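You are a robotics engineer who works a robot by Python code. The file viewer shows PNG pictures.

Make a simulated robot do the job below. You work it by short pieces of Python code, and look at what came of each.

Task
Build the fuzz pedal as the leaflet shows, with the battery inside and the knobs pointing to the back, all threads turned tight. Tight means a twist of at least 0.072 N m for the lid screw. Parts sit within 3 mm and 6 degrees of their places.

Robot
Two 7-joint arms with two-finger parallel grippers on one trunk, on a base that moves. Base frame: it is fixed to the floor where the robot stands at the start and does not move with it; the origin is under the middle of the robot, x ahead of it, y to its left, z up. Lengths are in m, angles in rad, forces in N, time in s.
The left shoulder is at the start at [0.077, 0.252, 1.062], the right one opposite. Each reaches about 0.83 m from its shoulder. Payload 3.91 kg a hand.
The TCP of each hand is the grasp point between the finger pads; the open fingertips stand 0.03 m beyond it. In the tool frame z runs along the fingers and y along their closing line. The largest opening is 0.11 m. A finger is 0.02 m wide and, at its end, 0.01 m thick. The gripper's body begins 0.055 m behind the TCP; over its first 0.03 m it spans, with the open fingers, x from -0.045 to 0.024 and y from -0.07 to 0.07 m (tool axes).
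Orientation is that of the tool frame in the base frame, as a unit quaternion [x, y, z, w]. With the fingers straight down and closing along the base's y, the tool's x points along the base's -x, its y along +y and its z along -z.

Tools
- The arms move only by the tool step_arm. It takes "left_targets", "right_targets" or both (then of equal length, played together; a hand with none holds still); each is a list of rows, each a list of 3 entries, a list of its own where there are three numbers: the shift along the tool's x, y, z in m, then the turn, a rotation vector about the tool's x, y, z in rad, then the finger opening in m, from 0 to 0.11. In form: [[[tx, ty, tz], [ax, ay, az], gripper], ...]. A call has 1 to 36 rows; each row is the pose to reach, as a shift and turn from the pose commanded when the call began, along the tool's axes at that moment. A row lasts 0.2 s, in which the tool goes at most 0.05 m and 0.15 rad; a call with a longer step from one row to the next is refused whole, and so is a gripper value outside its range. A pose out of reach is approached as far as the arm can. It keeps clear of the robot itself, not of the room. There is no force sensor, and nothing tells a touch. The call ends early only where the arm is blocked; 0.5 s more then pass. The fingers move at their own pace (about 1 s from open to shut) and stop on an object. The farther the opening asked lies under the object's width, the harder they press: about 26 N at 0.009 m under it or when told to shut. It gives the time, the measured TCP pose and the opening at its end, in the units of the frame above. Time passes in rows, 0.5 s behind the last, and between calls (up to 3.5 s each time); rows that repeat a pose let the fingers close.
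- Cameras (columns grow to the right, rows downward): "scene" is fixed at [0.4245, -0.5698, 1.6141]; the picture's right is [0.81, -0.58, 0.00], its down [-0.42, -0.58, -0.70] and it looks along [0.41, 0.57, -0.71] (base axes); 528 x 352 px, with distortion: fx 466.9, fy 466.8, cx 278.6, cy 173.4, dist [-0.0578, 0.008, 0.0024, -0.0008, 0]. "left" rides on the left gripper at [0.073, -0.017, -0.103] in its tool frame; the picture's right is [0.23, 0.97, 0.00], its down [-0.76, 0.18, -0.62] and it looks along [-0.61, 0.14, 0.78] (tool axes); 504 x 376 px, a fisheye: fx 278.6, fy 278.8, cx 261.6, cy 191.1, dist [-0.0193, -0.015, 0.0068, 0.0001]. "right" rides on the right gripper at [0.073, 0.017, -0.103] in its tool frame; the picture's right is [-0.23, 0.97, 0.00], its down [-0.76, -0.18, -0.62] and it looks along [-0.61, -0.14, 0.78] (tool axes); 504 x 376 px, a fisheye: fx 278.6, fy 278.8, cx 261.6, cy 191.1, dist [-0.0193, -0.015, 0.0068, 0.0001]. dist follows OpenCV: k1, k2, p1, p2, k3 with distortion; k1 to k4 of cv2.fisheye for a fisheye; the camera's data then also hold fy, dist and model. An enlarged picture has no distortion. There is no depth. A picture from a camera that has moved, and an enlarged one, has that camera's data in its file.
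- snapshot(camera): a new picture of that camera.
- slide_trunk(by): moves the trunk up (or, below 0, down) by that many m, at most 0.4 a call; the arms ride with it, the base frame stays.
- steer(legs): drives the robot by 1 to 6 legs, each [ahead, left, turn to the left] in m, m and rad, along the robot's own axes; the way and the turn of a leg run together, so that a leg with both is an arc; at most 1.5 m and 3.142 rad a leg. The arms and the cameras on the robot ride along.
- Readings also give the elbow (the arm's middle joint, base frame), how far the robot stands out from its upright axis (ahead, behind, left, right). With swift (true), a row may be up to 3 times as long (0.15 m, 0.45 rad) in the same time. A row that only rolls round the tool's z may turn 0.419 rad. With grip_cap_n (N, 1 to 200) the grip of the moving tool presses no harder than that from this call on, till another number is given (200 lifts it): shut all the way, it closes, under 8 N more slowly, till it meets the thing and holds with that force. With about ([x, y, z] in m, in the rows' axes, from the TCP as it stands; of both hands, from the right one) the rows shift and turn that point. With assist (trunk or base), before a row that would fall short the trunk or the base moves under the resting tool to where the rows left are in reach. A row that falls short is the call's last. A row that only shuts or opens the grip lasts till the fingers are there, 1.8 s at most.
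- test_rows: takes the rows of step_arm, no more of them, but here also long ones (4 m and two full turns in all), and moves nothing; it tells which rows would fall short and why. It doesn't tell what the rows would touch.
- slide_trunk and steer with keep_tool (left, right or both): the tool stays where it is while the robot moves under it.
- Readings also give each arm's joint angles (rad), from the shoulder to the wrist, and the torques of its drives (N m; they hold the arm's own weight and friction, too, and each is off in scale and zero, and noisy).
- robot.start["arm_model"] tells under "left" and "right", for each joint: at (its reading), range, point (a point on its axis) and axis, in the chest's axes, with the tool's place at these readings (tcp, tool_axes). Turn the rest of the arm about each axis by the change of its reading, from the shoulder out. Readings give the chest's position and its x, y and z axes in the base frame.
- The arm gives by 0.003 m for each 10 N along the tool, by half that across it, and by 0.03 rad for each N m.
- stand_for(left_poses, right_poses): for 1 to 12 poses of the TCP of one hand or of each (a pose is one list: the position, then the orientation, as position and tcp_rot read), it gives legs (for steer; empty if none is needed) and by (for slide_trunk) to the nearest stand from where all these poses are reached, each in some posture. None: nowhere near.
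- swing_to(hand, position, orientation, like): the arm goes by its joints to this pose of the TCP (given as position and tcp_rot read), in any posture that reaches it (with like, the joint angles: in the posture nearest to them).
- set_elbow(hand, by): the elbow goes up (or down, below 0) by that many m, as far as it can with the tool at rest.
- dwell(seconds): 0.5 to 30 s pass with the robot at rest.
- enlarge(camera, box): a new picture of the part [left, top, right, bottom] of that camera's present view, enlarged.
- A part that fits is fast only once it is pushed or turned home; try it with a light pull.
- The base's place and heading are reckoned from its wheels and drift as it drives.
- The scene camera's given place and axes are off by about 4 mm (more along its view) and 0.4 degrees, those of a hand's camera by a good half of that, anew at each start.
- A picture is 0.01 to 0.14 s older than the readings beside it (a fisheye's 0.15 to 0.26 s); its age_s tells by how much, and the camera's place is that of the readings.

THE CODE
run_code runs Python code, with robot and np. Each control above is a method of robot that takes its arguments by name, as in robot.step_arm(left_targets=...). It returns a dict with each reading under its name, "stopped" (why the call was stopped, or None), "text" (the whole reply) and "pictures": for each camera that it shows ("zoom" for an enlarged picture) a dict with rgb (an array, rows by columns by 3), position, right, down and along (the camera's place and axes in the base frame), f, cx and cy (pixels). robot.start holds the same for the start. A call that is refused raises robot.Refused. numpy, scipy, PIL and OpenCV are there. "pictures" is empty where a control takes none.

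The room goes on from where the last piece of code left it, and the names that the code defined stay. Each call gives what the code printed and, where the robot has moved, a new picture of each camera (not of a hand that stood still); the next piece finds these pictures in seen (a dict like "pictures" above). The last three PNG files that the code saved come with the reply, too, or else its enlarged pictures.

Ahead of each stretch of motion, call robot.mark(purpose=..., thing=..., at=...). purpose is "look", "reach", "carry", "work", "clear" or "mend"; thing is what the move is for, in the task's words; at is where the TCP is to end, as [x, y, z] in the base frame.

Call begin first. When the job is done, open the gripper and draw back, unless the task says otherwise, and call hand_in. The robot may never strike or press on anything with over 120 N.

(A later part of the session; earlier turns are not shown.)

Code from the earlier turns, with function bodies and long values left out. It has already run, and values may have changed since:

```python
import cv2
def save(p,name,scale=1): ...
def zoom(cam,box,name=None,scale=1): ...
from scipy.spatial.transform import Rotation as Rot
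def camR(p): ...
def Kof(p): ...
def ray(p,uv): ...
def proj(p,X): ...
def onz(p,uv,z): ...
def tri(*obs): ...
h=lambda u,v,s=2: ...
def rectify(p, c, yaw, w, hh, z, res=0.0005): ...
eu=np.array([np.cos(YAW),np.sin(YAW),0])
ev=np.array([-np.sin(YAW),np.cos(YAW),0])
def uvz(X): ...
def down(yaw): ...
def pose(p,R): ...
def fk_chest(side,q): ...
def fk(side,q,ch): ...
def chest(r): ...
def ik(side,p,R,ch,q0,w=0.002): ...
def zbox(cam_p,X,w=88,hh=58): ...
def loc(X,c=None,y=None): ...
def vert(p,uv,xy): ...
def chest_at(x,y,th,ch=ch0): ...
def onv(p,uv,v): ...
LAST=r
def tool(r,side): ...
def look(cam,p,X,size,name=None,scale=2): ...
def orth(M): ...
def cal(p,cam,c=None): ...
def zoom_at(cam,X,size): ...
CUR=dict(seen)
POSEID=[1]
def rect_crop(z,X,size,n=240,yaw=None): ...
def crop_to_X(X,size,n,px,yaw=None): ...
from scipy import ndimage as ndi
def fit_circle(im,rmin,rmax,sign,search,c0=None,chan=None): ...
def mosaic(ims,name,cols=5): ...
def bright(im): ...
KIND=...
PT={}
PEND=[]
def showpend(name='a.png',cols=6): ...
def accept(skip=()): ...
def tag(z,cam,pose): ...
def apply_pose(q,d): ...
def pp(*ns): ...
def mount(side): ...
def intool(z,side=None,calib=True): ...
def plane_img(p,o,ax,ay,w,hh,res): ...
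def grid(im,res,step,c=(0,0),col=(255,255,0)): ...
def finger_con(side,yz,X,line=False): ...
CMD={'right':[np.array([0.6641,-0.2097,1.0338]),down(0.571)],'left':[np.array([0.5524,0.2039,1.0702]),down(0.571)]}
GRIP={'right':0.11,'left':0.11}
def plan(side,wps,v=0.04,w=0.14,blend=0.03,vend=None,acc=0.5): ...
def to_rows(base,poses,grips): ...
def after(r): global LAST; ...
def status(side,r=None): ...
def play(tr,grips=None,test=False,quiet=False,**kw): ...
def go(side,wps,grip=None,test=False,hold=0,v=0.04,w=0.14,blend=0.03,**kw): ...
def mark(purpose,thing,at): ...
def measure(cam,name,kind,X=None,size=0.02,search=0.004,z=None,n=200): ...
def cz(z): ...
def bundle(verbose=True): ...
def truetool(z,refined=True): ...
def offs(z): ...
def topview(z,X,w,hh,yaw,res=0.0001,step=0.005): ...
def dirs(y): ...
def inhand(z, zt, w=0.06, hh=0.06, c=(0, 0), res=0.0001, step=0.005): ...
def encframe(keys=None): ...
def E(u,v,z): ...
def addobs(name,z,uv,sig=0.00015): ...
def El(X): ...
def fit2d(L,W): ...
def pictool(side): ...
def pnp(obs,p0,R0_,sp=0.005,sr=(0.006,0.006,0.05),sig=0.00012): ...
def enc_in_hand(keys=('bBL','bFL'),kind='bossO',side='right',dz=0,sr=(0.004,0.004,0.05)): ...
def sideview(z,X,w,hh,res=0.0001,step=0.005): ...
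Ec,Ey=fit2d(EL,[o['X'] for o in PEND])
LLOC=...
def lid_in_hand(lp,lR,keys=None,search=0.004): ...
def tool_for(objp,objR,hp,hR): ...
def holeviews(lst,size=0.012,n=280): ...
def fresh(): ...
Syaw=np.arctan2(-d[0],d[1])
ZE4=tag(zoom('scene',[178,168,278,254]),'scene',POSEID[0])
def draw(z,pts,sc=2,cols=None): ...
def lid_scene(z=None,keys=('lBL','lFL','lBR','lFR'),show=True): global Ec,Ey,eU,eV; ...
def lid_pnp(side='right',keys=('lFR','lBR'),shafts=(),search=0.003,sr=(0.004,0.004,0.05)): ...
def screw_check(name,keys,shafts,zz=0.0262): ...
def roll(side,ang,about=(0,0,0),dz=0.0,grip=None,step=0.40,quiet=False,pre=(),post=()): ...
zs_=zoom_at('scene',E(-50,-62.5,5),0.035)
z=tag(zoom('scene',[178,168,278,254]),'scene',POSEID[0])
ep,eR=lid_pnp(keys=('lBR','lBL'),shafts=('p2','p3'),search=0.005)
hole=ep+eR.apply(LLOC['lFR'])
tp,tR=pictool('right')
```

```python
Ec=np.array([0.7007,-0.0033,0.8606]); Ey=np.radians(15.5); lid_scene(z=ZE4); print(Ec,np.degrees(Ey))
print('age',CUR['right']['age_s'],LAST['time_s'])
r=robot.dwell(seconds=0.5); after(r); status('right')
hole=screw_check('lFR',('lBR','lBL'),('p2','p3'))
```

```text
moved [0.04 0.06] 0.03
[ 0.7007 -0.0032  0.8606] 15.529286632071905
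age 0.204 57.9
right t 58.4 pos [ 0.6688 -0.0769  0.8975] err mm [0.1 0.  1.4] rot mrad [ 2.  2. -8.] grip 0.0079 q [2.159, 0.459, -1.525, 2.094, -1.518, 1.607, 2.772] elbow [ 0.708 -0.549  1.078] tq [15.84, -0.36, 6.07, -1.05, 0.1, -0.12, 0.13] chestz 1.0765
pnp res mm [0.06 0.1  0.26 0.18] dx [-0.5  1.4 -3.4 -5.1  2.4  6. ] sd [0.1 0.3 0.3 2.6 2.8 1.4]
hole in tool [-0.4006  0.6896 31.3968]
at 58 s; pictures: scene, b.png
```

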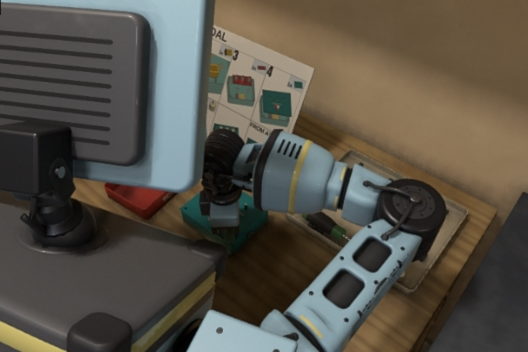

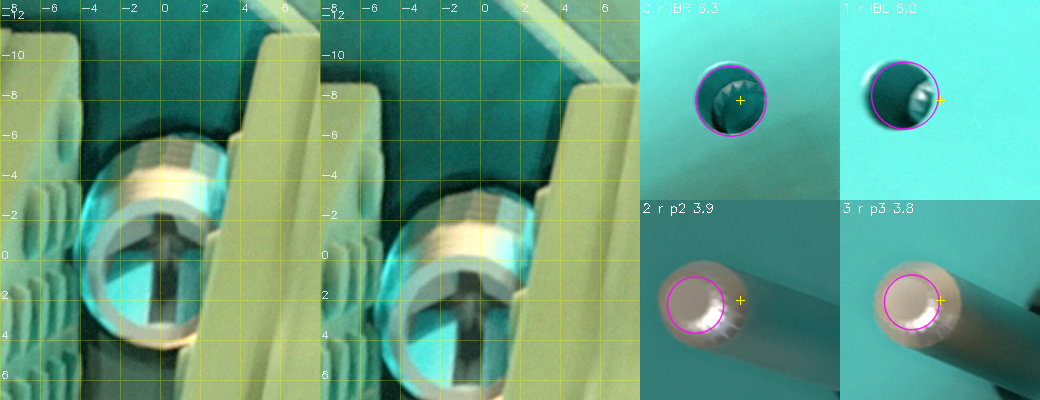

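```python
def yaw_of(R):
    x=R.apply([1,0,0]); return np.arctan2(-x[1],-x[0])
YW={'right':Ey-np.pi/2-2.4}
def yawpath(side,pts,yaws,tilt=(0,0,0)):
    """waypoints with unwrapped yaws; long turns get split"""
    out=[]; pp_=CMD[side][0]; yy=YW[side]
    for p,y in zip(pts,yaws):
        k=max(1,int(np.ceil(abs(y-yy)/2.5)))
        for i in range(1,k+1): out.append((pp_+(np.array(p)-pp_)*i/k,Rot.from_rotvec(tilt)*down(yy+(y-yy)*i/k)))
        pp_=np.array(p); yy=y
    return out
def release(side,opening,dz=0.0):
    p0,R0c=CMD[side]; p1=p0+[0,0,dz]
    if dz: r=play({side:[(p1,R0c),(p1,R0c)]},{side:[GRIP[side],opening]},quiet=True)
    else: r=play({side:[(p1,R0c)]},{side:[opening]},quiet=True)
    print('opened to',r[side+'_grip_width'])
def to_screw(n):
    p0=CMD['right'][0]; y0=YW['right']; y1=Syaw
    hov=PT[n]+[0,0,0.042]-np.array([0.001,0,0])
    mark('reach','lid screw',PT[n]+[0,0,0.026])
    pts=[p0+[0,0,0.04],(p0+hov)/2*[1,1,0]+[0,0,0.95]-0.02*eu,hov+[0,0,0.03],hov]
    ys=[y0+0.06*(y1-y0),y0+0.55*(y1-y0),y1-0.03*(y1-y0),y1]
    wps=yawpath('right',pts,ys,(-0.002,0,0))
    r=go('right',wps,test=True,w=0.3,blend=0.02)
    if 'every row' in r['text']: go('right',wps,w=0.3,blend=0.02,hold=1,swift=True); YW['right']=y1
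mark('clear','lid screw',CMD['right'][0]+[0,0,0.04])
release('right',0.018,0.001)
to_screw('t2')
```

```text
opened to 0.0181
17 rows; every row is in reach
right t 62.8 pos [ 0.9535 -0.2489  0.8801] err mm [ 0.8  1.1 -1.6] rot mrad [-6. -1.  4.] grip 0.0181 q [2.009, 1.005, -1.388, 1.642, -1.634, 1.662, -2.197] elbow [ 0.642 -0.72   1.045] tq [17.45, 0.71, 7.25, 0.07, 0.01, -0.15, 0.16] chestz 1.0755
at 63 s; pictures: scene, right
```

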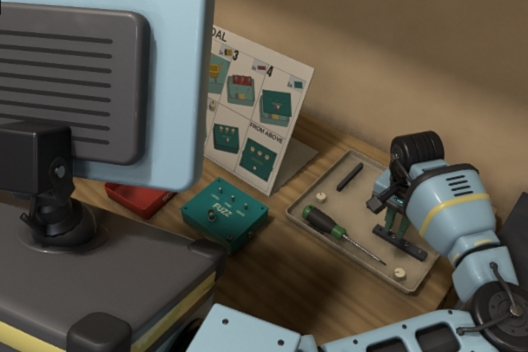

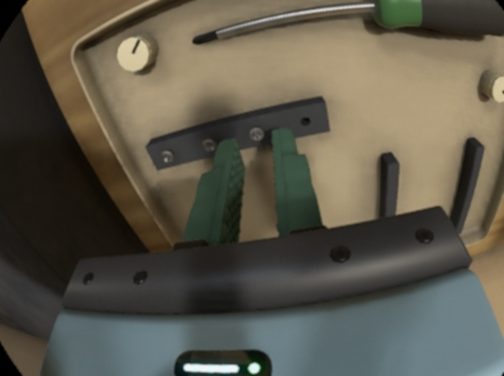

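```python
def screw_in_tool(n,others):
    fresh(); os_=[measure('right',k,'top',size=0.016,search=0.003) for k in [n]+others]; ims=[o['im'] for o in PEND if o]; PEND.clear()
    tp,tR=pictool('right'); ob=[(PT[k]-PT[n],o['z'],o['uv']) for k,o in zip([n]+others,os_)]
    ep,eR=pnp(ob,tR.inv().apply(PT[n]-tp),tR.inv(),sp=0.001,sr=(0.004,0.004,0.006)); print(n,'in tool',ep*1000,'radii',[round(o['r']*2000,2) for o in os_]); return ep,ims
sp_,ims=screw_in_tool('t2',['t3','t4'])
o=measure('right','kB','knob',size=0.036); ims.append(o['im']); PEND.clear()
mosaic(ims,'a.png')
zs_=zoom_at('scene',E(-50,-62.5,5),0.03); zl_=zoom_at('left',E(-50,-62.5,5),0.03); save(np.hstack([bright(zl_['rgb']),cv2.resize(bright(zs_['rgb']),(752,504))]),'b.png')
```

```text
pnp res mm [0.5  1.32 0.84] dx [ 4.1  2.5 -1.9 14.  -0.1 -3.1] sd [0.2 0.1 0.4 3.7 4.  3.1]
t2 in tool [ 4.248   0.6813 37.9119] radii [np.float64(7.04), np.float64(8.04), np.float64(7.68)]
at 63 s; pictures: a.png, b.png
```

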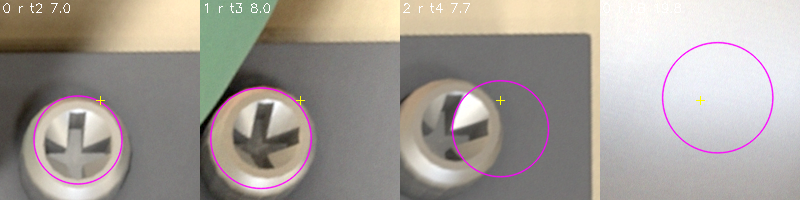

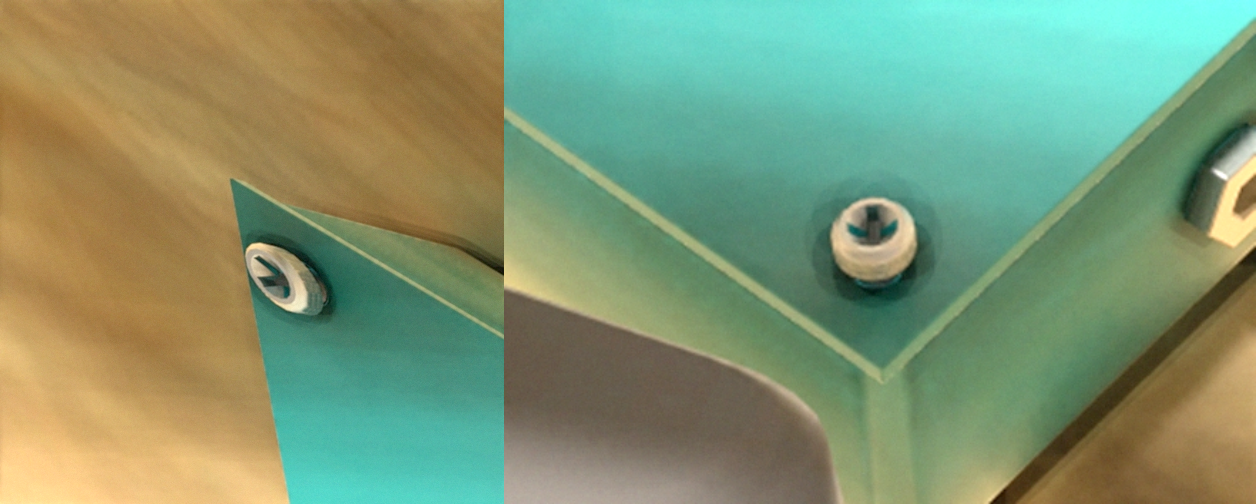

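```python
r=robot.dwell(seconds=0.5); after(r); status('right')
KIND['recess']=(0.00265,0.0029,1)
def screw_in_tool(n,others,kind='recess'):
    fresh(); os_=[measure('right',k,kind,size=0.016,search=0.003) for k in [n]+others]; ims=[o['im'] for o in PEND if o]; PEND.clear()
    tp,tR=pictool('right'); ob=[(PT[k]-PT[n],o['z'],o['uv']) for k,o in zip([n]+others,os_)]
    ep,eR=pnp(ob,tR.inv().apply(PT[n]-tp),tR.inv(),sp=0.001,sr=(0.004,0.004,0.006)); print(n,'in tool',ep*1000,'radii',[round(float(o['r'])*2000,2) for o in os_]); return ep,ims
sp_,ims=screw_in_tool('t2',['t3','t4'])
mosaic(ims,'a.png')
```

```text
right t 63.3 pos [ 0.9533 -0.2487  0.8805] err mm [ 0.6  1.3 -1.2] rot mrad [-6. -1.  2.] grip 0.0181 q [2.009, 1.005, -1.388, 1.644, -1.632, 1.662, -2.196] elbow [ 0.646 -0.718  1.046] tq [17.26, 1.16, 7.21, -0.28, 0.07, -0.12, 0.11] chestz 1.0755
pnp res mm [0.03 0.02 0.01] dx [0.8 0.8 0.4 0.  0.  0.2] sd [0.3 0.2 0.5 3.6 4.  3.1]
t2 in tool [ 0.765  -1.3067 40.5864] radii [5.5, 5.42, 5.38]
at 63 s; pictures: scene, a.png
```

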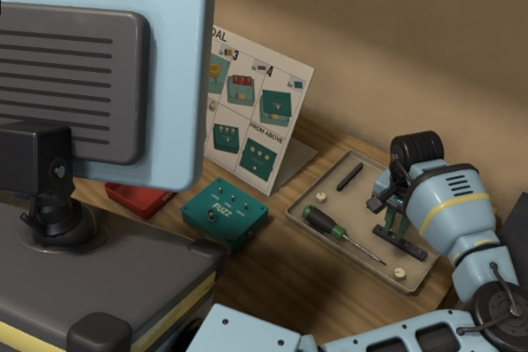

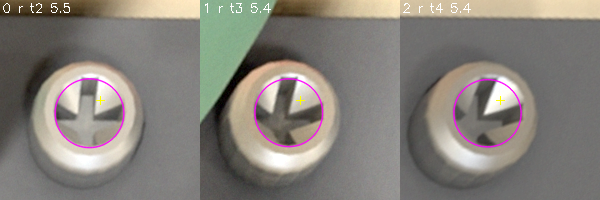

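```python
def pinch(sp_):
    tp,tR=pictool('right'); p0,R0c=CMD['right']; g=p0+tR.apply([sp_[0],sp_[1],0])*[1,1,0]+[0,0,-(sp_[2]-0.0259)]
    ps=plan('right',[(g+[0,0,0.005],R0c),(g,R0c)],v=0.012,blend=0.003)
    r=play({'right':ps+[ps[-1]]*2},{'right':[GRIP['right']]*(len(ps)+1)+[0.0]})
    fresh(); tp,tR=pictool('right'); zr=zoom_at('right',tp+tR.apply([0,0,0.03]),0.02)
    save(inhand(zr,0.0262,0.02,0.02,res=0.00005,step=0.002),'a.png')
pinch(sp_)
def q7_at(side,p,yaw):
    q,e,er=ik(side,np.array(p),down(yaw),chest(LAST),np.array(LAST[side+'_joint angles'])); return q
for n,L in [('BL',(50,62.5)),('FL',(-50,62.5)),('BR',(50,-62.5))]: print(n,q7_at('right',E(*L,40),Ey).round(2))
```

```text
right t 64.8 pos [ 0.9531 -0.2519  0.8673] err mm [ 0.8 -0.4  0.3] rot mrad [-4. -1.  2.] grip 0.0079 q [1.983, 1.014, -1.393, 1.648, -1.646, 1.635, -2.199] elbow [ 0.645 -0.723  1.041] tq [16.34, 1.73, 7.24, -0.25, 0.11, -0.08, 0.12] chestz 1.0755
BL [ 2.08  0.1  -1.43  1.38 -1.64  1.7  -1.57]
FL [ 2.07  0.08 -1.43  1.68 -1.61  1.71 -1.25]
BR [ 2.06  0.48 -1.41  1.8  -1.6   1.71 -1.53]
at 65 s; pictures: scene, right, a.png
```

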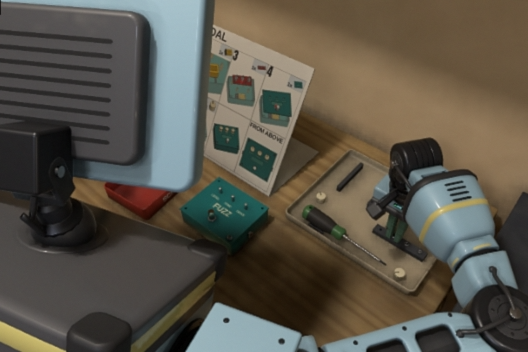

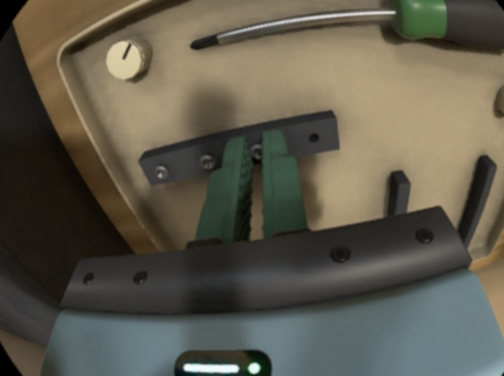

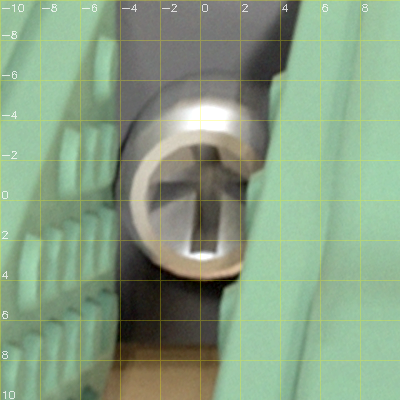

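```python
def carry_screw(L,yrel):
    p0=CMD['right'][0]; y0=YW['right']; y1=Ey+yrel
    hov=E(*L,3+47.5)-np.array([0.001,0.0005,0])
    mark('carry','lid screw',E(*L,36))
    pts=[p0+[0,0,0.03],p0+[0,0,0.075]-0.04*eu,0.71*eu-0.31*ev+[0,0,0.95],hov+[0,0,0.03],hov]
    ys=[y0,y0+0.1*(y1-y0),y0+0.6*(y1-y0),y1,y1]
    wps=yawpath('right',pts,ys)
    r=go('right',wps,test=True,blend=0.02)
    if 'every row' in r['text']: go('right',wps,blend=0.02,hold=2); YW['right']=y1
carry_screw((50,62.5),np.radians(70))
def hole_check(name,keys,shafts,zs=(0.0262,0.0394)):
    fresh(); ep,eR=lid_pnp(keys=keys,shafts=shafts); hole=ep+eR.apply(LLOC[name]); print('hole in tool',hole*1000); ims=[o['im'] for o in PEND]; PEND.clear()
    tp,tR=pictool('right'); zr=zoom_at('right',tp+tR.apply([0,0,0.038]),0.024)
    a=np.hstack([inhand(zr,z_,0.016,0.020,c=(0.003,0),res=0.00005,step=0.002) for z_ in list(zs)+[hole[2]]])
    W_=a.shape[1]; M=np.zeros((400,W_+400,3),np.uint8); M[:a.shape[0],:W_]=a
    for i,im in enumerate(ims[:4]): M[i//2*200:i//2*200+200,W_+i%2*200:W_+200+i%2*200]=im
    save(M,'b.png'); return hole
hole=hole_check('lBL',('lFL',),('p1','p2'))
```

```text
16 rows; every row is in reach
right t 68.6 pos [0.7309 0.0703 0.9105] err mm [-0.3  0.4 -0.6] rot mrad [-1.  1.  2.] grip 0.0076 q [2.096, 0.101, -1.431, 1.374, -1.627, 1.7, -2.798] elbow [ 0.694 -0.43   1.065] tq [20.16, -1.36, 6.41, -0.64, 0.0, -0.23, 0.23] chestz 1.0799
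pnp res mm [0.05 0.15 0.14] dx [ 1.6  0.8 -2.2  1.8 -0.5  7.2] sd [0.1 0.1 0.4 3.5 4.  1.7]
hole in tool [ 0.3051 -0.038  45.9562]
at 69 s; pictures: scene, right, b.png
```

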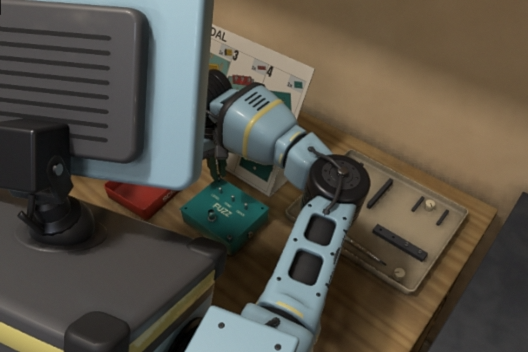

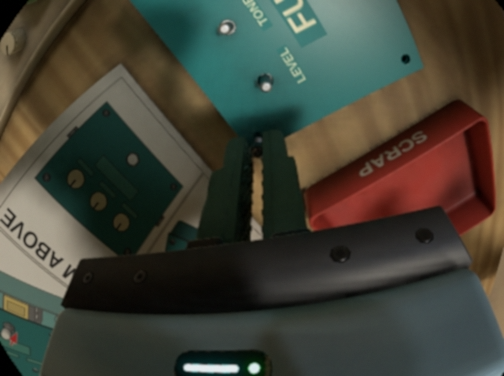

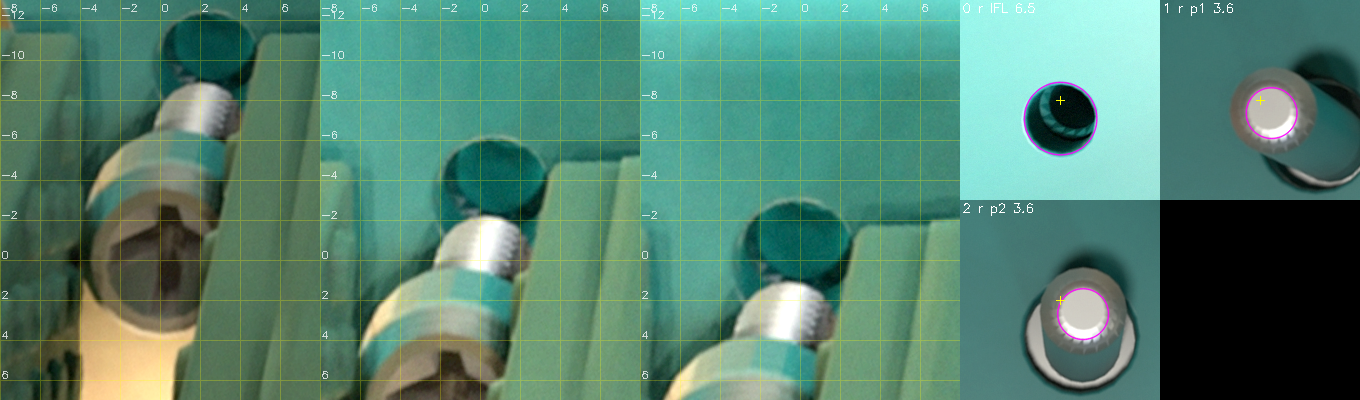

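```python
def insert(dx,dy,zlid,push=0.0012):
    tp,tR=pictool('right'); p0,R0c=CMD['right']; p1=p0+tR.apply([dx,dy,0])*[1,1,0]; D=zlid-0.0333+push
    ds=[0.002,0.005]+list(np.linspace(0.005,D,4)[1:])
    play({'right':[(p1-[0,0,d],R0c) for d in ds+[D]]})
insert(0.0001,-0.0003,0.0462)
hole=screw_check('lBL',('lFL',),('p1','p2'))
```

```text
right t 69.9 pos [0.7311 0.0709 0.8986] err mm [-0.4  1.1  1.6] rot mrad [0. 0. 2.] grip 0.0075 q [2.077, 0.103, -1.443, 1.375, -1.642, 1.681, -2.8] elbow [ 0.691 -0.431  1.057] tq [18.68, -0.95, 6.15, -0.34, 0.1, -0.16, 0.09] chestz 1.08
pnp res mm [0.06 0.15 0.12] dx [-0.3  0.6 -0.4  2.6 -0.1  5.3] sd [0.1 0.1 0.4 3.4 4.  1.8]
hole in tool [ 0.2546  0.3794 33.9669]
at 70 s; pictures: scene, right, b.png
```

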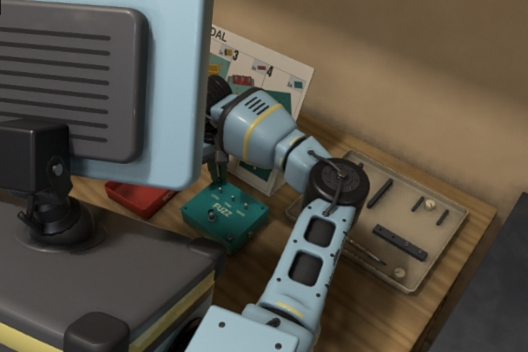

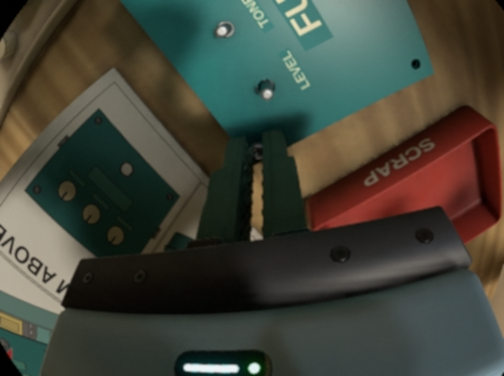

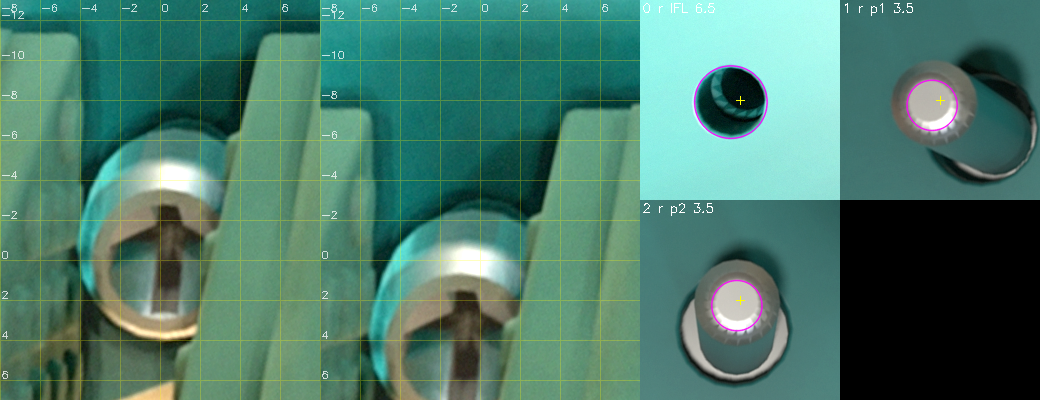

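```python
def roll(side,ang,about=(0,0,0),dz=0.0,grip=None,step=0.40,quiet=False,hold=0):
    n=max(1,int(np.ceil(abs(ang)/step))); g=GRIP[side] if grip is None else grip
    wts=np.ones(n+1) if n>2 else np.ones(n)
    if n>2: wts[0]=wts[-1]=0.5
    fr=list(np.cumsum(wts)/wts.sum())+[1.0]*hold
    rows=[[[0.,0.,float(dz*f)],[0.,0.,float(ang*f)],float(g)] for f in fr]
    kw={'about':[float(x) for x in about]} if np.any(np.array(about)!=0) else {}
    r=robot.step_arm(**{side+'_targets':rows},**kw)
    p,R=CMD[side]; a=np.array(about,float); R2=R*Rot.from_rotvec([0,0,ang]); CMD[side]=[p+R.apply(a+[0,0,dz])-R2.apply(a),R2]; GRIP[side]=g
    YW[side]=YW.get(side,0)-ang
    after(r)
    if not quiet: status(side)
    return r
zs0=zoom_at('scene',E(50,62.5,8),0.03)
mark('work','lid screw',CMD['right'][0])
r=roll('right',5.6,dz=0.0009,hold=1)
hole=screw_check('lBL',('lFL',),('p1','p2'))
zs1=zoom_at('scene',E(50,62.5,8),0.03); save(np.hstack([bright(zs0['rgb']),bright(zs1['rgb'])]),'a.png')
```

```text
right t 73.3 pos [0.732  0.0703 0.8977] err mm [0.5 0.5 1.6] rot mrad [ 4. -2.  1.] grip 0.0075 q [2.014, 0.093, -1.34, 1.382, -1.731, 1.761, 2.8] elbow [ 0.692 -0.429  1.035] tq [17.95, -0.97, 5.6, -0.13, -0.09, 0.05, 0.05] chestz 1.0761
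pnp res mm [0.58 1.46 1.07] dx [-3.6  0.8  3.8 28.4  2.2  1.5] sd [0.2 0.1 0.5 3.4 3.5 1.6]
hole in tool [-4.0269  1.4394 36.9459]
at 73 s; pictures: scene, right, b.png, a.png
```

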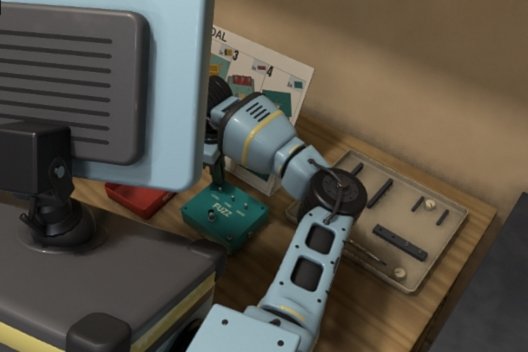

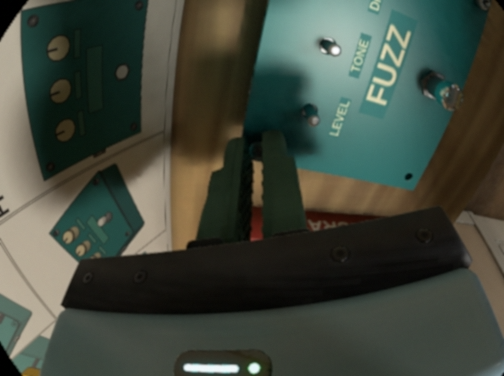

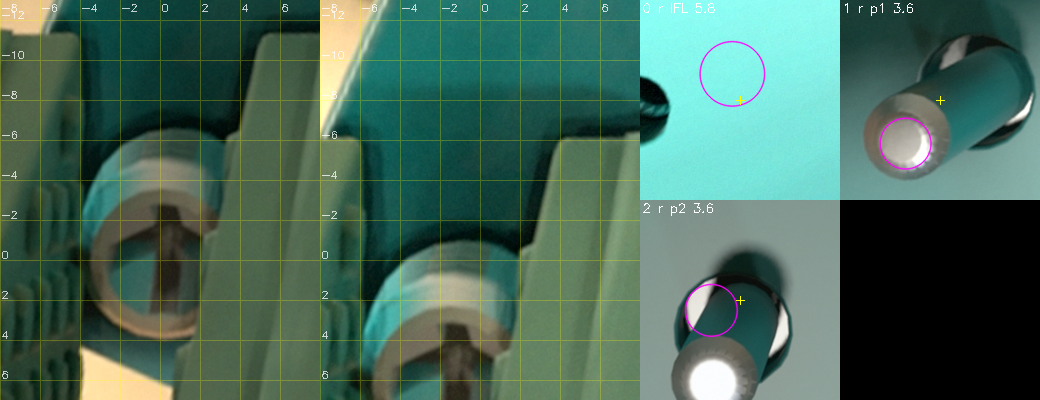

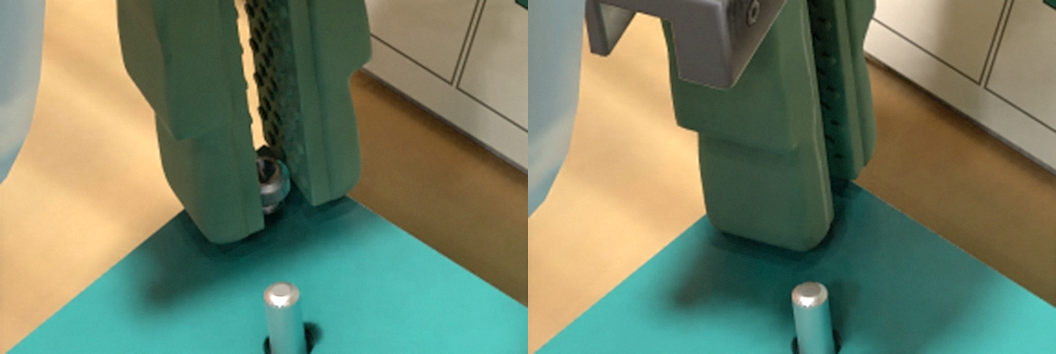

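```python
def to_screw(n):
    p0=CMD['right'][0]; y0=YW['right']; y1=Syaw
    hov=PT[n]+[0,0,0.042]-np.array([0.0,0.001,0])
    mark('reach','lid screw',PT[n]+[0,0,0.026])
    pts=[p0+[0,0,0.045],0.70*eu-0.33*ev+[0,0,0.955],hov+[0,0,0.03],hov]
    ys=[y0+0.06*(y1-y0),y0+0.5*(y1-y0),y1-0.02*(y1-y0),y1]
    wps=yawpath('right',pts,ys,(0.002,0,0))
    r=go('right',wps,test=True,w=0.3,blend=0.02)
    if 'every row' in r['text']: go('right',wps,w=0.3,blend=0.02,hold=3,swift=True); YW['right']=y1
mark('clear','lid screw',CMD['right'][0]+[0,0,0.04])
release('right',0.018,0.001)
to_screw('t3')
sp_,ims=screw_in_tool('t3',['t4'])
def head_height(L,cams=('scene',)):
    o=measure('scene','hd','recess',X=E(*L,11),size=0.018,search=0.003); oo,dd=ray(cal(o['z'],'scene'),o['uv']); X=vert(cal(o['z'],'scene'),o['uv'],E(*L,0)); print('head top',L,El(X).round(2)); ims.append(o['im']); PEND.clear(); return El(X)
head_height((-50,-62.5)); head_height((50,62.5))
mosaic(ims,'a.png')
```

```text
opened to 0.0176
18 rows; every row is in reach
right t 78.3 pos [ 0.9618 -0.279   0.8816] err mm [ 0.5  1.  -0.1] rot mrad [2. 2. 6.] grip 0.0176 q [2.002, 1.079, -1.381, 1.649, -1.623, 1.649, -2.264] elbow [ 0.634 -0.74   1.049] tq [15.01, 3.67, 7.28, -0.58, 0.02, -0.05, 0.15] chestz 1.0763
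pnp res mm [0.03 0.05] dx [ 1.2 -0.8 -0.1  0.2 -0.   1.5] sd [0.3 0.2 0.6 3.9 4.  4.4]
t3 in tool [ 1.7025 -1.3556 40.7481] radii [5.5, 5.42]
head top (-50, -62.5) [-49.89 -62.59  10.3 ]
head top (50, 62.5) [50.13 62.39  9.84]
at 78 s; pictures: scene, right, a.png
```

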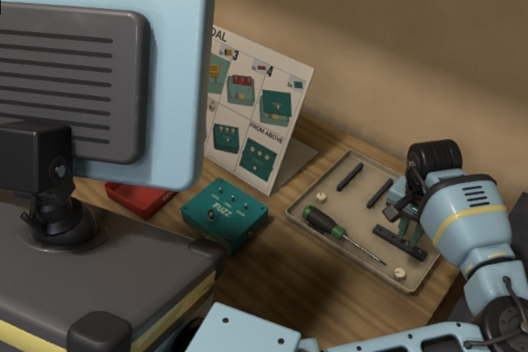

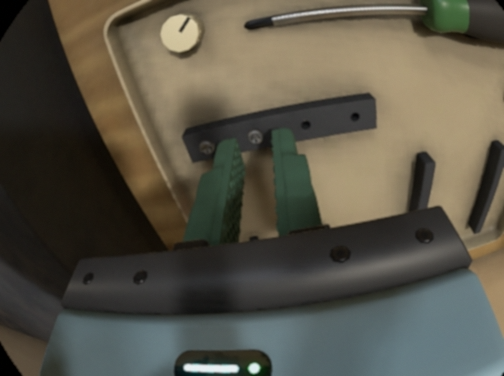

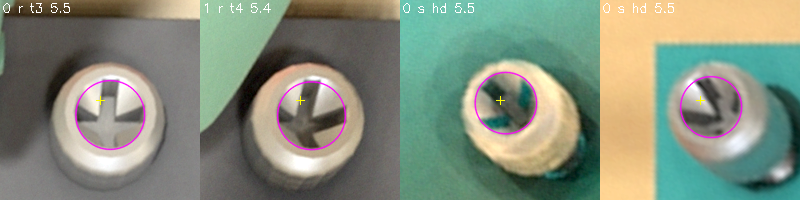

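```python
pinch(sp_)
```

```text
right t 80.2 pos [ 0.9607 -0.2812  0.8689] err mm [0.7 0.6 2.1] rot mrad [2. 0. 6.] grip 0.0077 q [1.976, 1.086, -1.388, 1.658, -1.639, 1.621, -2.265] elbow [ 0.632 -0.74   1.044] tq [15.05, 3.29, 7.45, -0.51, 0.1, -0.13, 0.03] chestz 1.0764
at 80 s; pictures: scene, right, a.png
```

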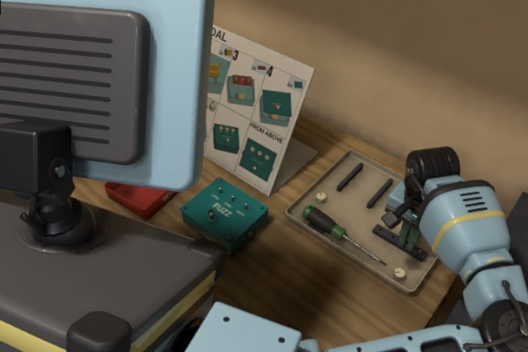

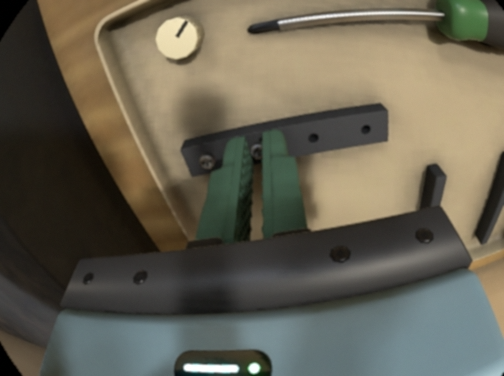

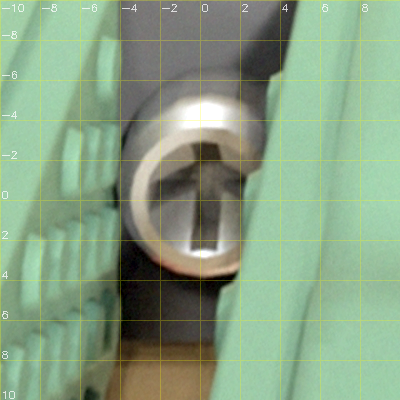

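```python
carry_screw((-50,62.5),np.radians(88))
hole=hole_check('lFL',('lBL',)[:0],('p1','p2'))
```

```text
17 rows; every row is in reach
right t 84.1 pos [0.6337 0.042  0.9121] err mm [-1.1 -1.1  1. ] rot mrad [-4. -2.  0.] grip 0.0076 q [2.096, 0.082, -1.435, 1.679, -1.587, 1.71, -2.784] elbow [ 0.69  -0.424  1.061] tq [18.55, -0.12, 6.67, -0.46, 0.09, -0.07, 0.1] chestz 1.0781
pnp res mm [0.02 0.02] dx [ 0.4 -0.1 -1.6  0.2 -0.3  1.6] sd [0.2 0.5 0.6 4.  4.  6.5]
hole in tool [-0.6628 -1.1065 45.5023]
at 84 s; pictures: scene, right, b.png
```

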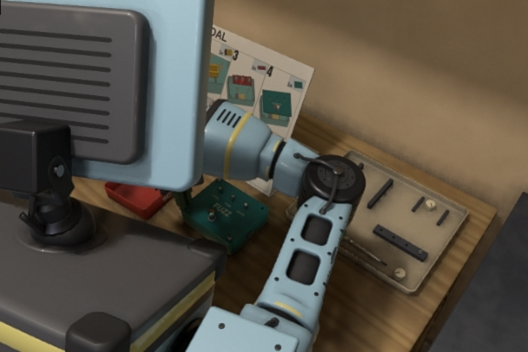

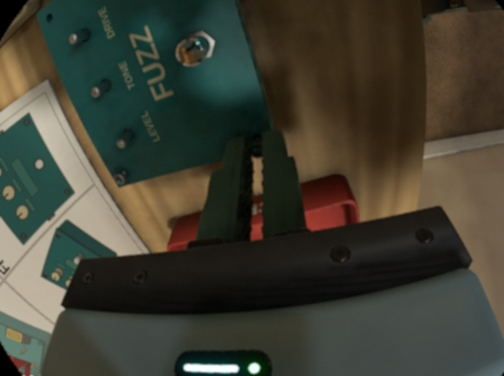

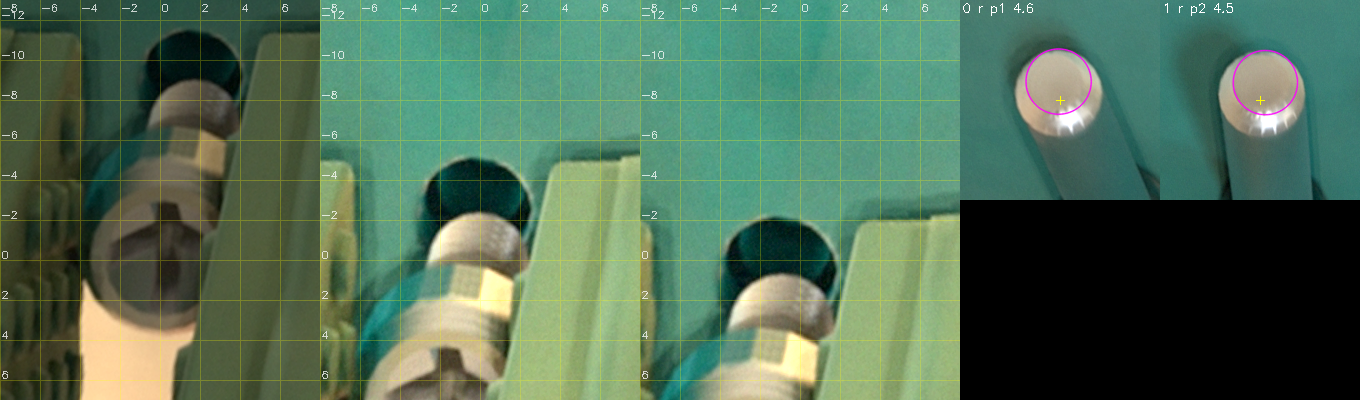

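```python
def fit_circle(im,rmin,rmax,sign,search,c0=None,chan=None):
    g=im.astype(float).mean(2) if chan is None else im.astype(float)@np.array(chan,float)
    n=g.shape[0]; gy=ndi.gaussian_filter(g,1.8,order=(1,0)); gx=ndi.gaussian_filter(g,1.8,order=(0,1))
    th=np.linspace(0,2*np.pi,48,endpoint=False); cs,sn=np.cos(th),np.sin(th)
    c0=np.array([n/2,n/2]) if c0 is None else np.array(c0,float)
    def score(cx,cy,r):
        x=cx[...,None]+r[...,None]*cs; y=cy[...,None]+r[...,None]*sn
        v=ndi.map_coordinates(gx,[y,x],order=1)*cs+ndi.map_coordinates(gy,[y,x],order=1)*sn
        v=np.abs(v) if sign==0 else v*sign
        return (np.sign(v)*np.sqrt(np.abs(v))).mean(-1)
    st=max(1.5,search/30)
    cx,cy,r=np.meshgrid(c0[0]+np.arange(-search,search+.1,st),c0[1]+np.arange(-search,search+.1,st),np.linspace(rmin,rmax,max(2,int((rmax-rmin)/1.5)+1)),indexing='ij')
    s=score(cx,cy,r); i=np.unravel_index(s.argmax(),s.shape); b=[cx[i],cy[i],r[i]]
    dd=np.arange(-2,2.1,0.25); cx,cy,r=np.meshgrid(b[0]+dd,b[1]+dd,np.linspace(rmin-0.5,rmax+0.5,9),indexing='ij')
    s=score(cx,cy,r); i=np.unravel_index(s.argmax(),s.shape); return np.array([cx[i],cy[i]]),r[i],s[i]
KIND['shaft']=(0.00175,0.00185,0)
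tp,tR=pictool('right'); ob=[]
o=measure('right','lBR','lh',X=E(50,-62.5,3),size=0.018,search=0.003); ob.append((LLOC['lBR'],o['z'],o['uv']))
o=measure('right','hd','recess',X=E(50,62.5,9.85),size=0.018,search=0.003); ob.append((LLOC['lBL']+[0,0,0.00685],o['z'],o['uv']))
zr=zoom_at('right',tp+tR.apply([0,0,0.038]),0.024); ob.append((LLOC['lFL'],zr,proj(intool(zr),[-0.001,-0.00105,0.0455])))
for n in ['p1','p2','p3']: measure('right',n,'shaft',X=E(*(LLOC[n]*1000+[0,0,16])),size=0.014,search=0.003)
showpend(); PEND.clear()
ep,eR=pnp(ob,tR.inv().apply(E(0,0,3)-tp),tR.inv()*Rot.from_euler('z',Ey),sr=(0.004,0.004,0.05),sp=0.002); print((ep+eR.apply(LLOC['lFL']))*1000)
zs_=zoom_at('scene',E(-50,62.5,9),0.03); zl_=zoom_at('left',E(-50,62.5,9),0.03); save(np.hstack([bright(zl_['rgb']),cv2.resize(bright(zs_['rgb']),(752,504))]),'b.png')
```

```text
pnp res mm [0.02 0.02 0.02] dx [-0.2  0.1 -0.6 -0.4  1.3  5.4] sd [0.2 0.1 0.2 3.7 2.7 2. ]
[-1.4919 -1.1764 46.5013]
at 84 s; pictures: a.png, b.png
```

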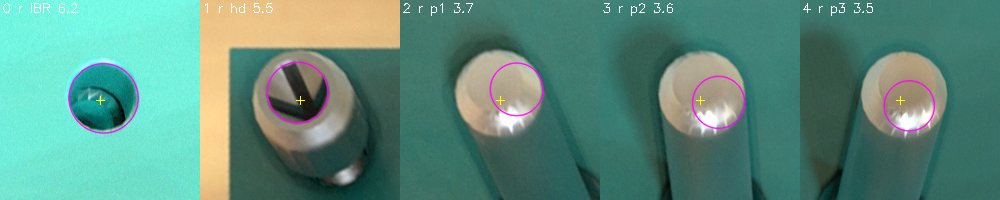

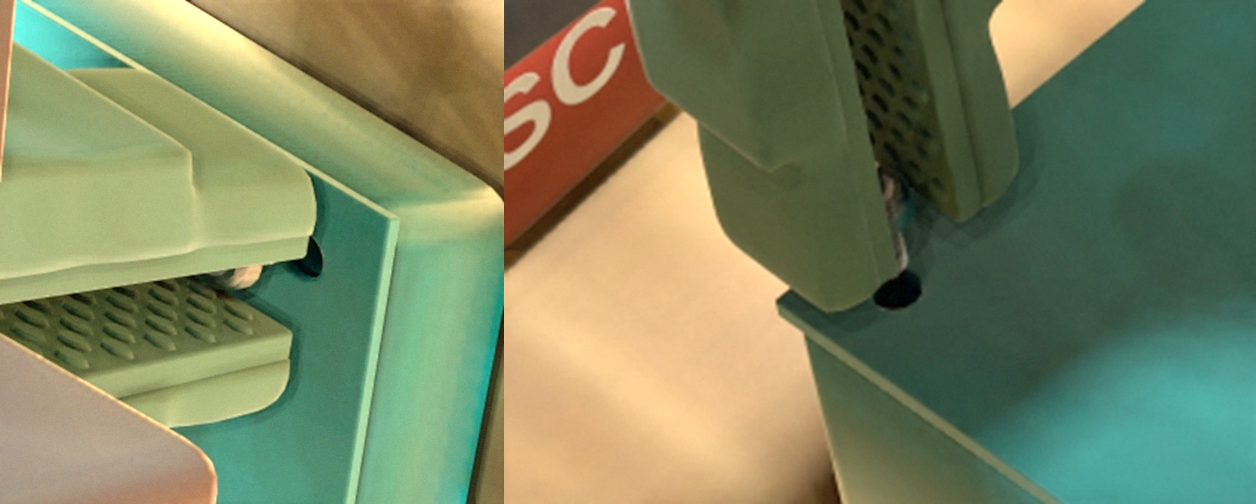

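```python
def insert(dx,dy,zlid,push=0.0012):
    tp,tR=pictool('right'); p0,R0c=CMD['right']; p1=p0+tR.apply([dx,dy,0])*[1,1,0]; D=zlid-0.0335+push
    ds=[0.0015,0.004]+list(np.linspace(0.004,D,4)[1:])
    play({'right':[(p1-[0,0,d],R0c) for d in ds+[D]]})
insert(-0.0014,-0.0010,0.0465)
def depth_check(name,holes,heads):
    fresh(); tp,tR=pictool('right'); ob=[]
    for n in holes:
        o=measure('right',n,'lh',X=E(*(LLOC[n]*1000+[0,0,3])),size=0.018,search=0.003)
        if o: ob.append((LLOC[n],o['z'],o['uv']))
    for n,zh_ in heads.items():
        o=measure('right',n,'recess',X=E(*(LLOC[n]*1000+[0,0,zh_])),size=0.018,search=0.003)
        if o: ob.append((LLOC[n]+[0,0,zh_/1000-0.003],o['z'],o['uv']))
    ep,eR=pnp(ob,tR.inv().apply(E(0,0,3)-tp),tR.inv()*Rot.from_euler('z',Ey),sr=(0.004,0.004,0.01),sp=0.002); hole=ep+eR.apply(LLOC[name]); print('hole in tool',hole*1000)
    ims=[o['im'] for o in PEND]; PEND.clear(); zr=zoom_at('right',tp+tR.apply([0,0,0.036]),0.024)
    a=np.hstack([inhand(zr,z_,0.016,0.020,c=(0.003,0),res=0.00005,step=0.002) for z_ in [0.0262,0.0394,hole[2]]])
    W_=a.shape[1]; M=np.zeros((400,W_+400,3),np.uint8); M[:a.shape[0],:W_]=a
    for i,im in enumerate(ims[:4]): M[i//2*200:i//2*200+200,W_+i%2*200:W_+200+i%2*200]=im
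    save(M,'b.png'); return hole
hole=depth_check('lFL',[],{'lBL':9.85})
```

```text
right t 85.4 pos [0.6359 0.0451 0.8988] err mm [0.4 0.4 1.9] rot mrad [-6. -1. -2.] grip 0.0077 q [2.077, 0.079, -1.452, 1.669, -1.607, 1.695, -2.794] elbow [ 0.692 -0.424  1.056] tq [16.74, -0.63, 6.12, -0.69, -0.39, -0.88, 0.11] chestz 1.078
pnp res mm [0.01] dx [ 1.6 -0.1  0.8 -0.2  0.2  2. ] sd [1.  1.3 1.4 4.  4.  9.3]
hole in tool [ 1.1956  1.1433 35.1925]
at 85 s; pictures: scene, right, b.png
```

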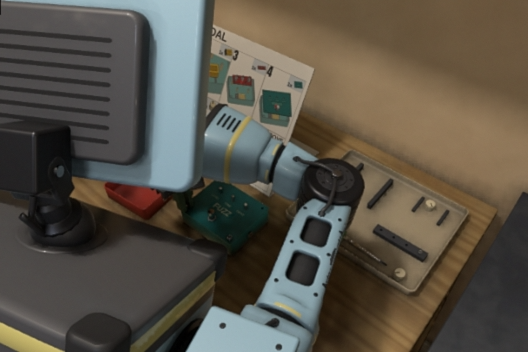

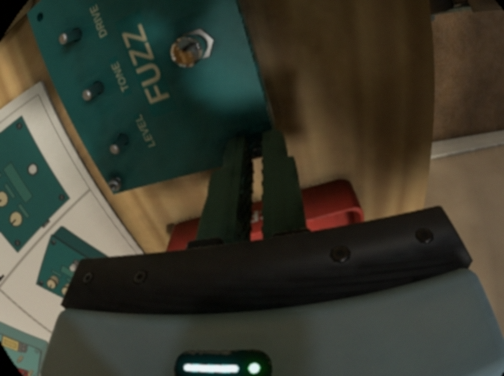

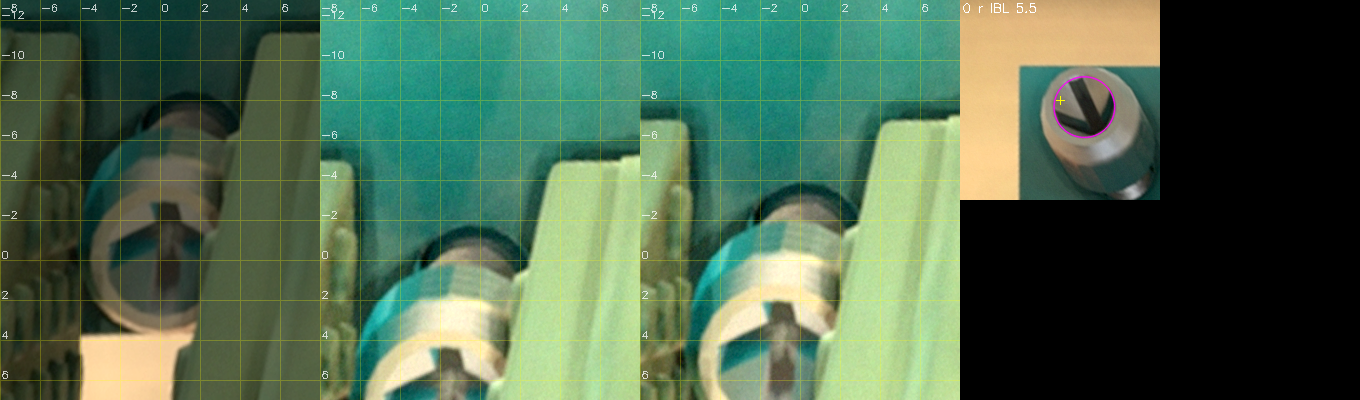

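```python
zs_=zoom_at('scene',E(-50,62.5,7),0.025); zl_=zoom_at('left',E(-50,62.5,7),0.025); save(np.hstack([bright(zl_['rgb']),cv2.resize(bright(zs_['rgb']),(752,504))]),'a.png')
hole=depth_check('lFL',['lBR'],{'lBL':9.85})
lid_scene(keys=('lBR','p3','p2'))
```

```text
pnp res mm [0.01 0.01] dx [ 1.  -0.7  1.6 -0.4 -0.2  3.8] sd [0.3 0.2 0.3 4.  3.7 3.7]
hole in tool [ 0.5695  0.4557 35.9455]
moved [0.25 0.58] -0.26
at 85 s; pictures: a.png, b.png
```

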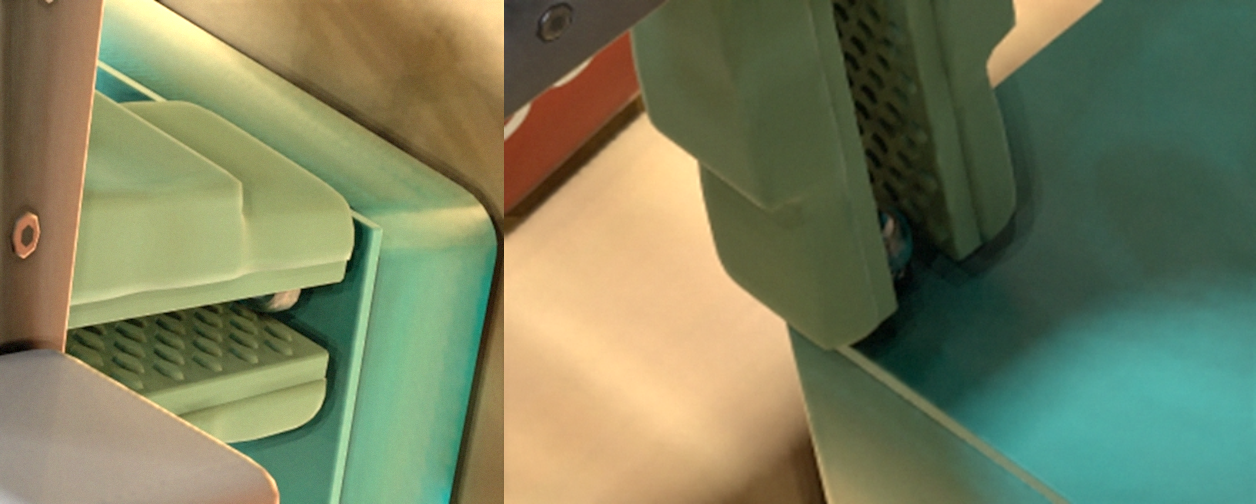

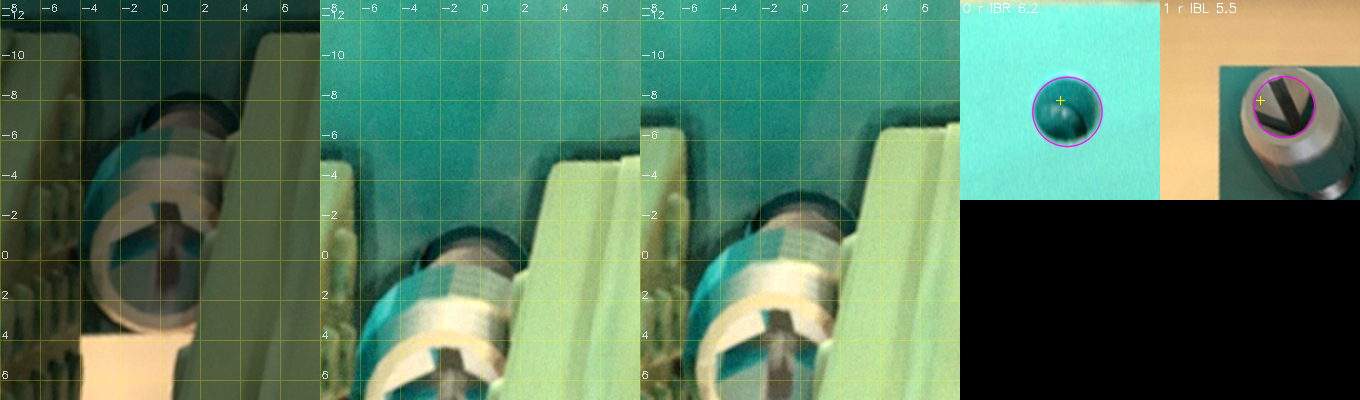

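```python
Ec=np.array([0.7007,-0.0032,0.8606]); Ey=np.radians(15.529); eU,eV=dirs(Ey)
print(CUR['right']['age_s'])
r=robot.dwell(seconds=0.5); after(r); status('right')
hole=depth_check('lFL',['lBR'],{'lBL':9.85})
```

```text
0.221
right t 85.9 pos [0.6359 0.0452 0.8988] err mm [0.4 0.5 1.9] rot mrad [-6. -1.  0.] grip 0.0076 q [2.077, 0.079, -1.452, 1.669, -1.607, 1.695, -2.793] elbow [ 0.692 -0.424  1.056] tq [17.41, -0.96, 6.09, -1.05, -0.51, -0.93, 0.16] chestz 1.078
pnp res mm [0.01 0.01] dx [ 0.9 -0.5 -0.8  0.1 -0.6  5.8] sd [0.3 0.2 0.3 4.  3.7 3.7]
hole in tool [ 0.2467  0.4803 33.5844]
at 86 s; pictures: scene, b.png
```

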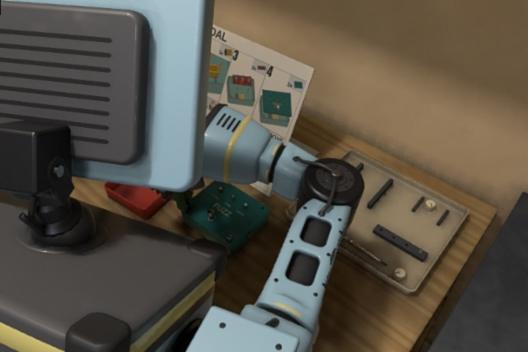

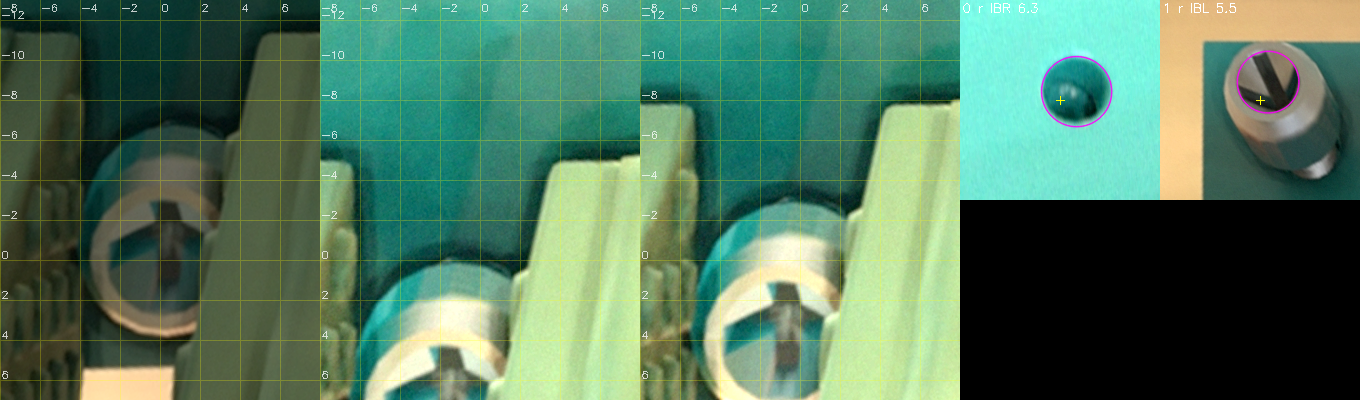

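```python
mark('work','lid screw',CMD['right'][0])
r=roll('right',5.55,dz=0.0007)
mark('clear','lid screw',CMD['right'][0]+[0,0,0.04])
release('right',0.018,0.001)
to_screw('t4')
fresh(); tp,tR=pictool('right'); ob=[]
o=measure('right','t4','recess',size=0.016,search=0.003); ob.append((np.zeros(3),o['z'],o['uv']))
o=measure('right','kC','knob',size=0.036); 
if o: ob.append((PT['kC']-PT['t4'],o['z'],o['uv']))
ims=[o['im'] for o in PEND]; PEND.clear()
sp_,_=pnp(ob,tR.inv().apply(PT['t4']-tp),tR.inv(),sp=0.001,sr=(0.004,0.004,0.006)); print('t4 in tool',sp_*1000)
head_height((-50,-62.5)); head_height((50,62.5)); head_height((-50,62.5))
mosaic(ims,'a.png')
```

```text
right t 89.3 pos [0.6351 0.0448 0.8986] err mm [-0.4  0.1  2.4] rot mrad [-2. -6.  5.] grip 0.0076 q [2.044, 0.075, -1.414, 1.674, -1.644, 1.733, 2.752] elbow [ 0.692 -0.422  1.045] tq [16.42, -0.95, 6.16, -1.12, -0.34, -0.62, 0.19] chestz 1.0772
opened to 0.0177
17 rows; every row is in reach
right t 94.0 pos [ 0.9708 -0.3087  0.8808] err mm [ 1.9  0.3 -0.9] rot mrad [-4. -0.  2.] grip 0.0177 q [1.97, 1.138, -1.353, 1.646, -1.634, 1.653, -2.327] elbow [ 0.619 -0.757  1.049] tq [14.56, 4.89, 7.16, -0.3, 0.02, -0.19, 0.13] chestz 1.0788
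pnp res mm [0.05 0.02] dx [ 1.  -1.5  0.3  0.  -0.1  3.8] sd [0.1 0.1 0.3 4.  4.  2.3]
t4 in tool [ 1.7264 -0.3126 42.1468]
head top (-50, -62.5) [-50.23 -62.3   10.62]
head top (50, 62.5) [50.23 62.3   9.9 ]
head top (-50, 62.5) [-49.84  62.39  10.46]
at 94 s; pictures: scene, right, a.png
```

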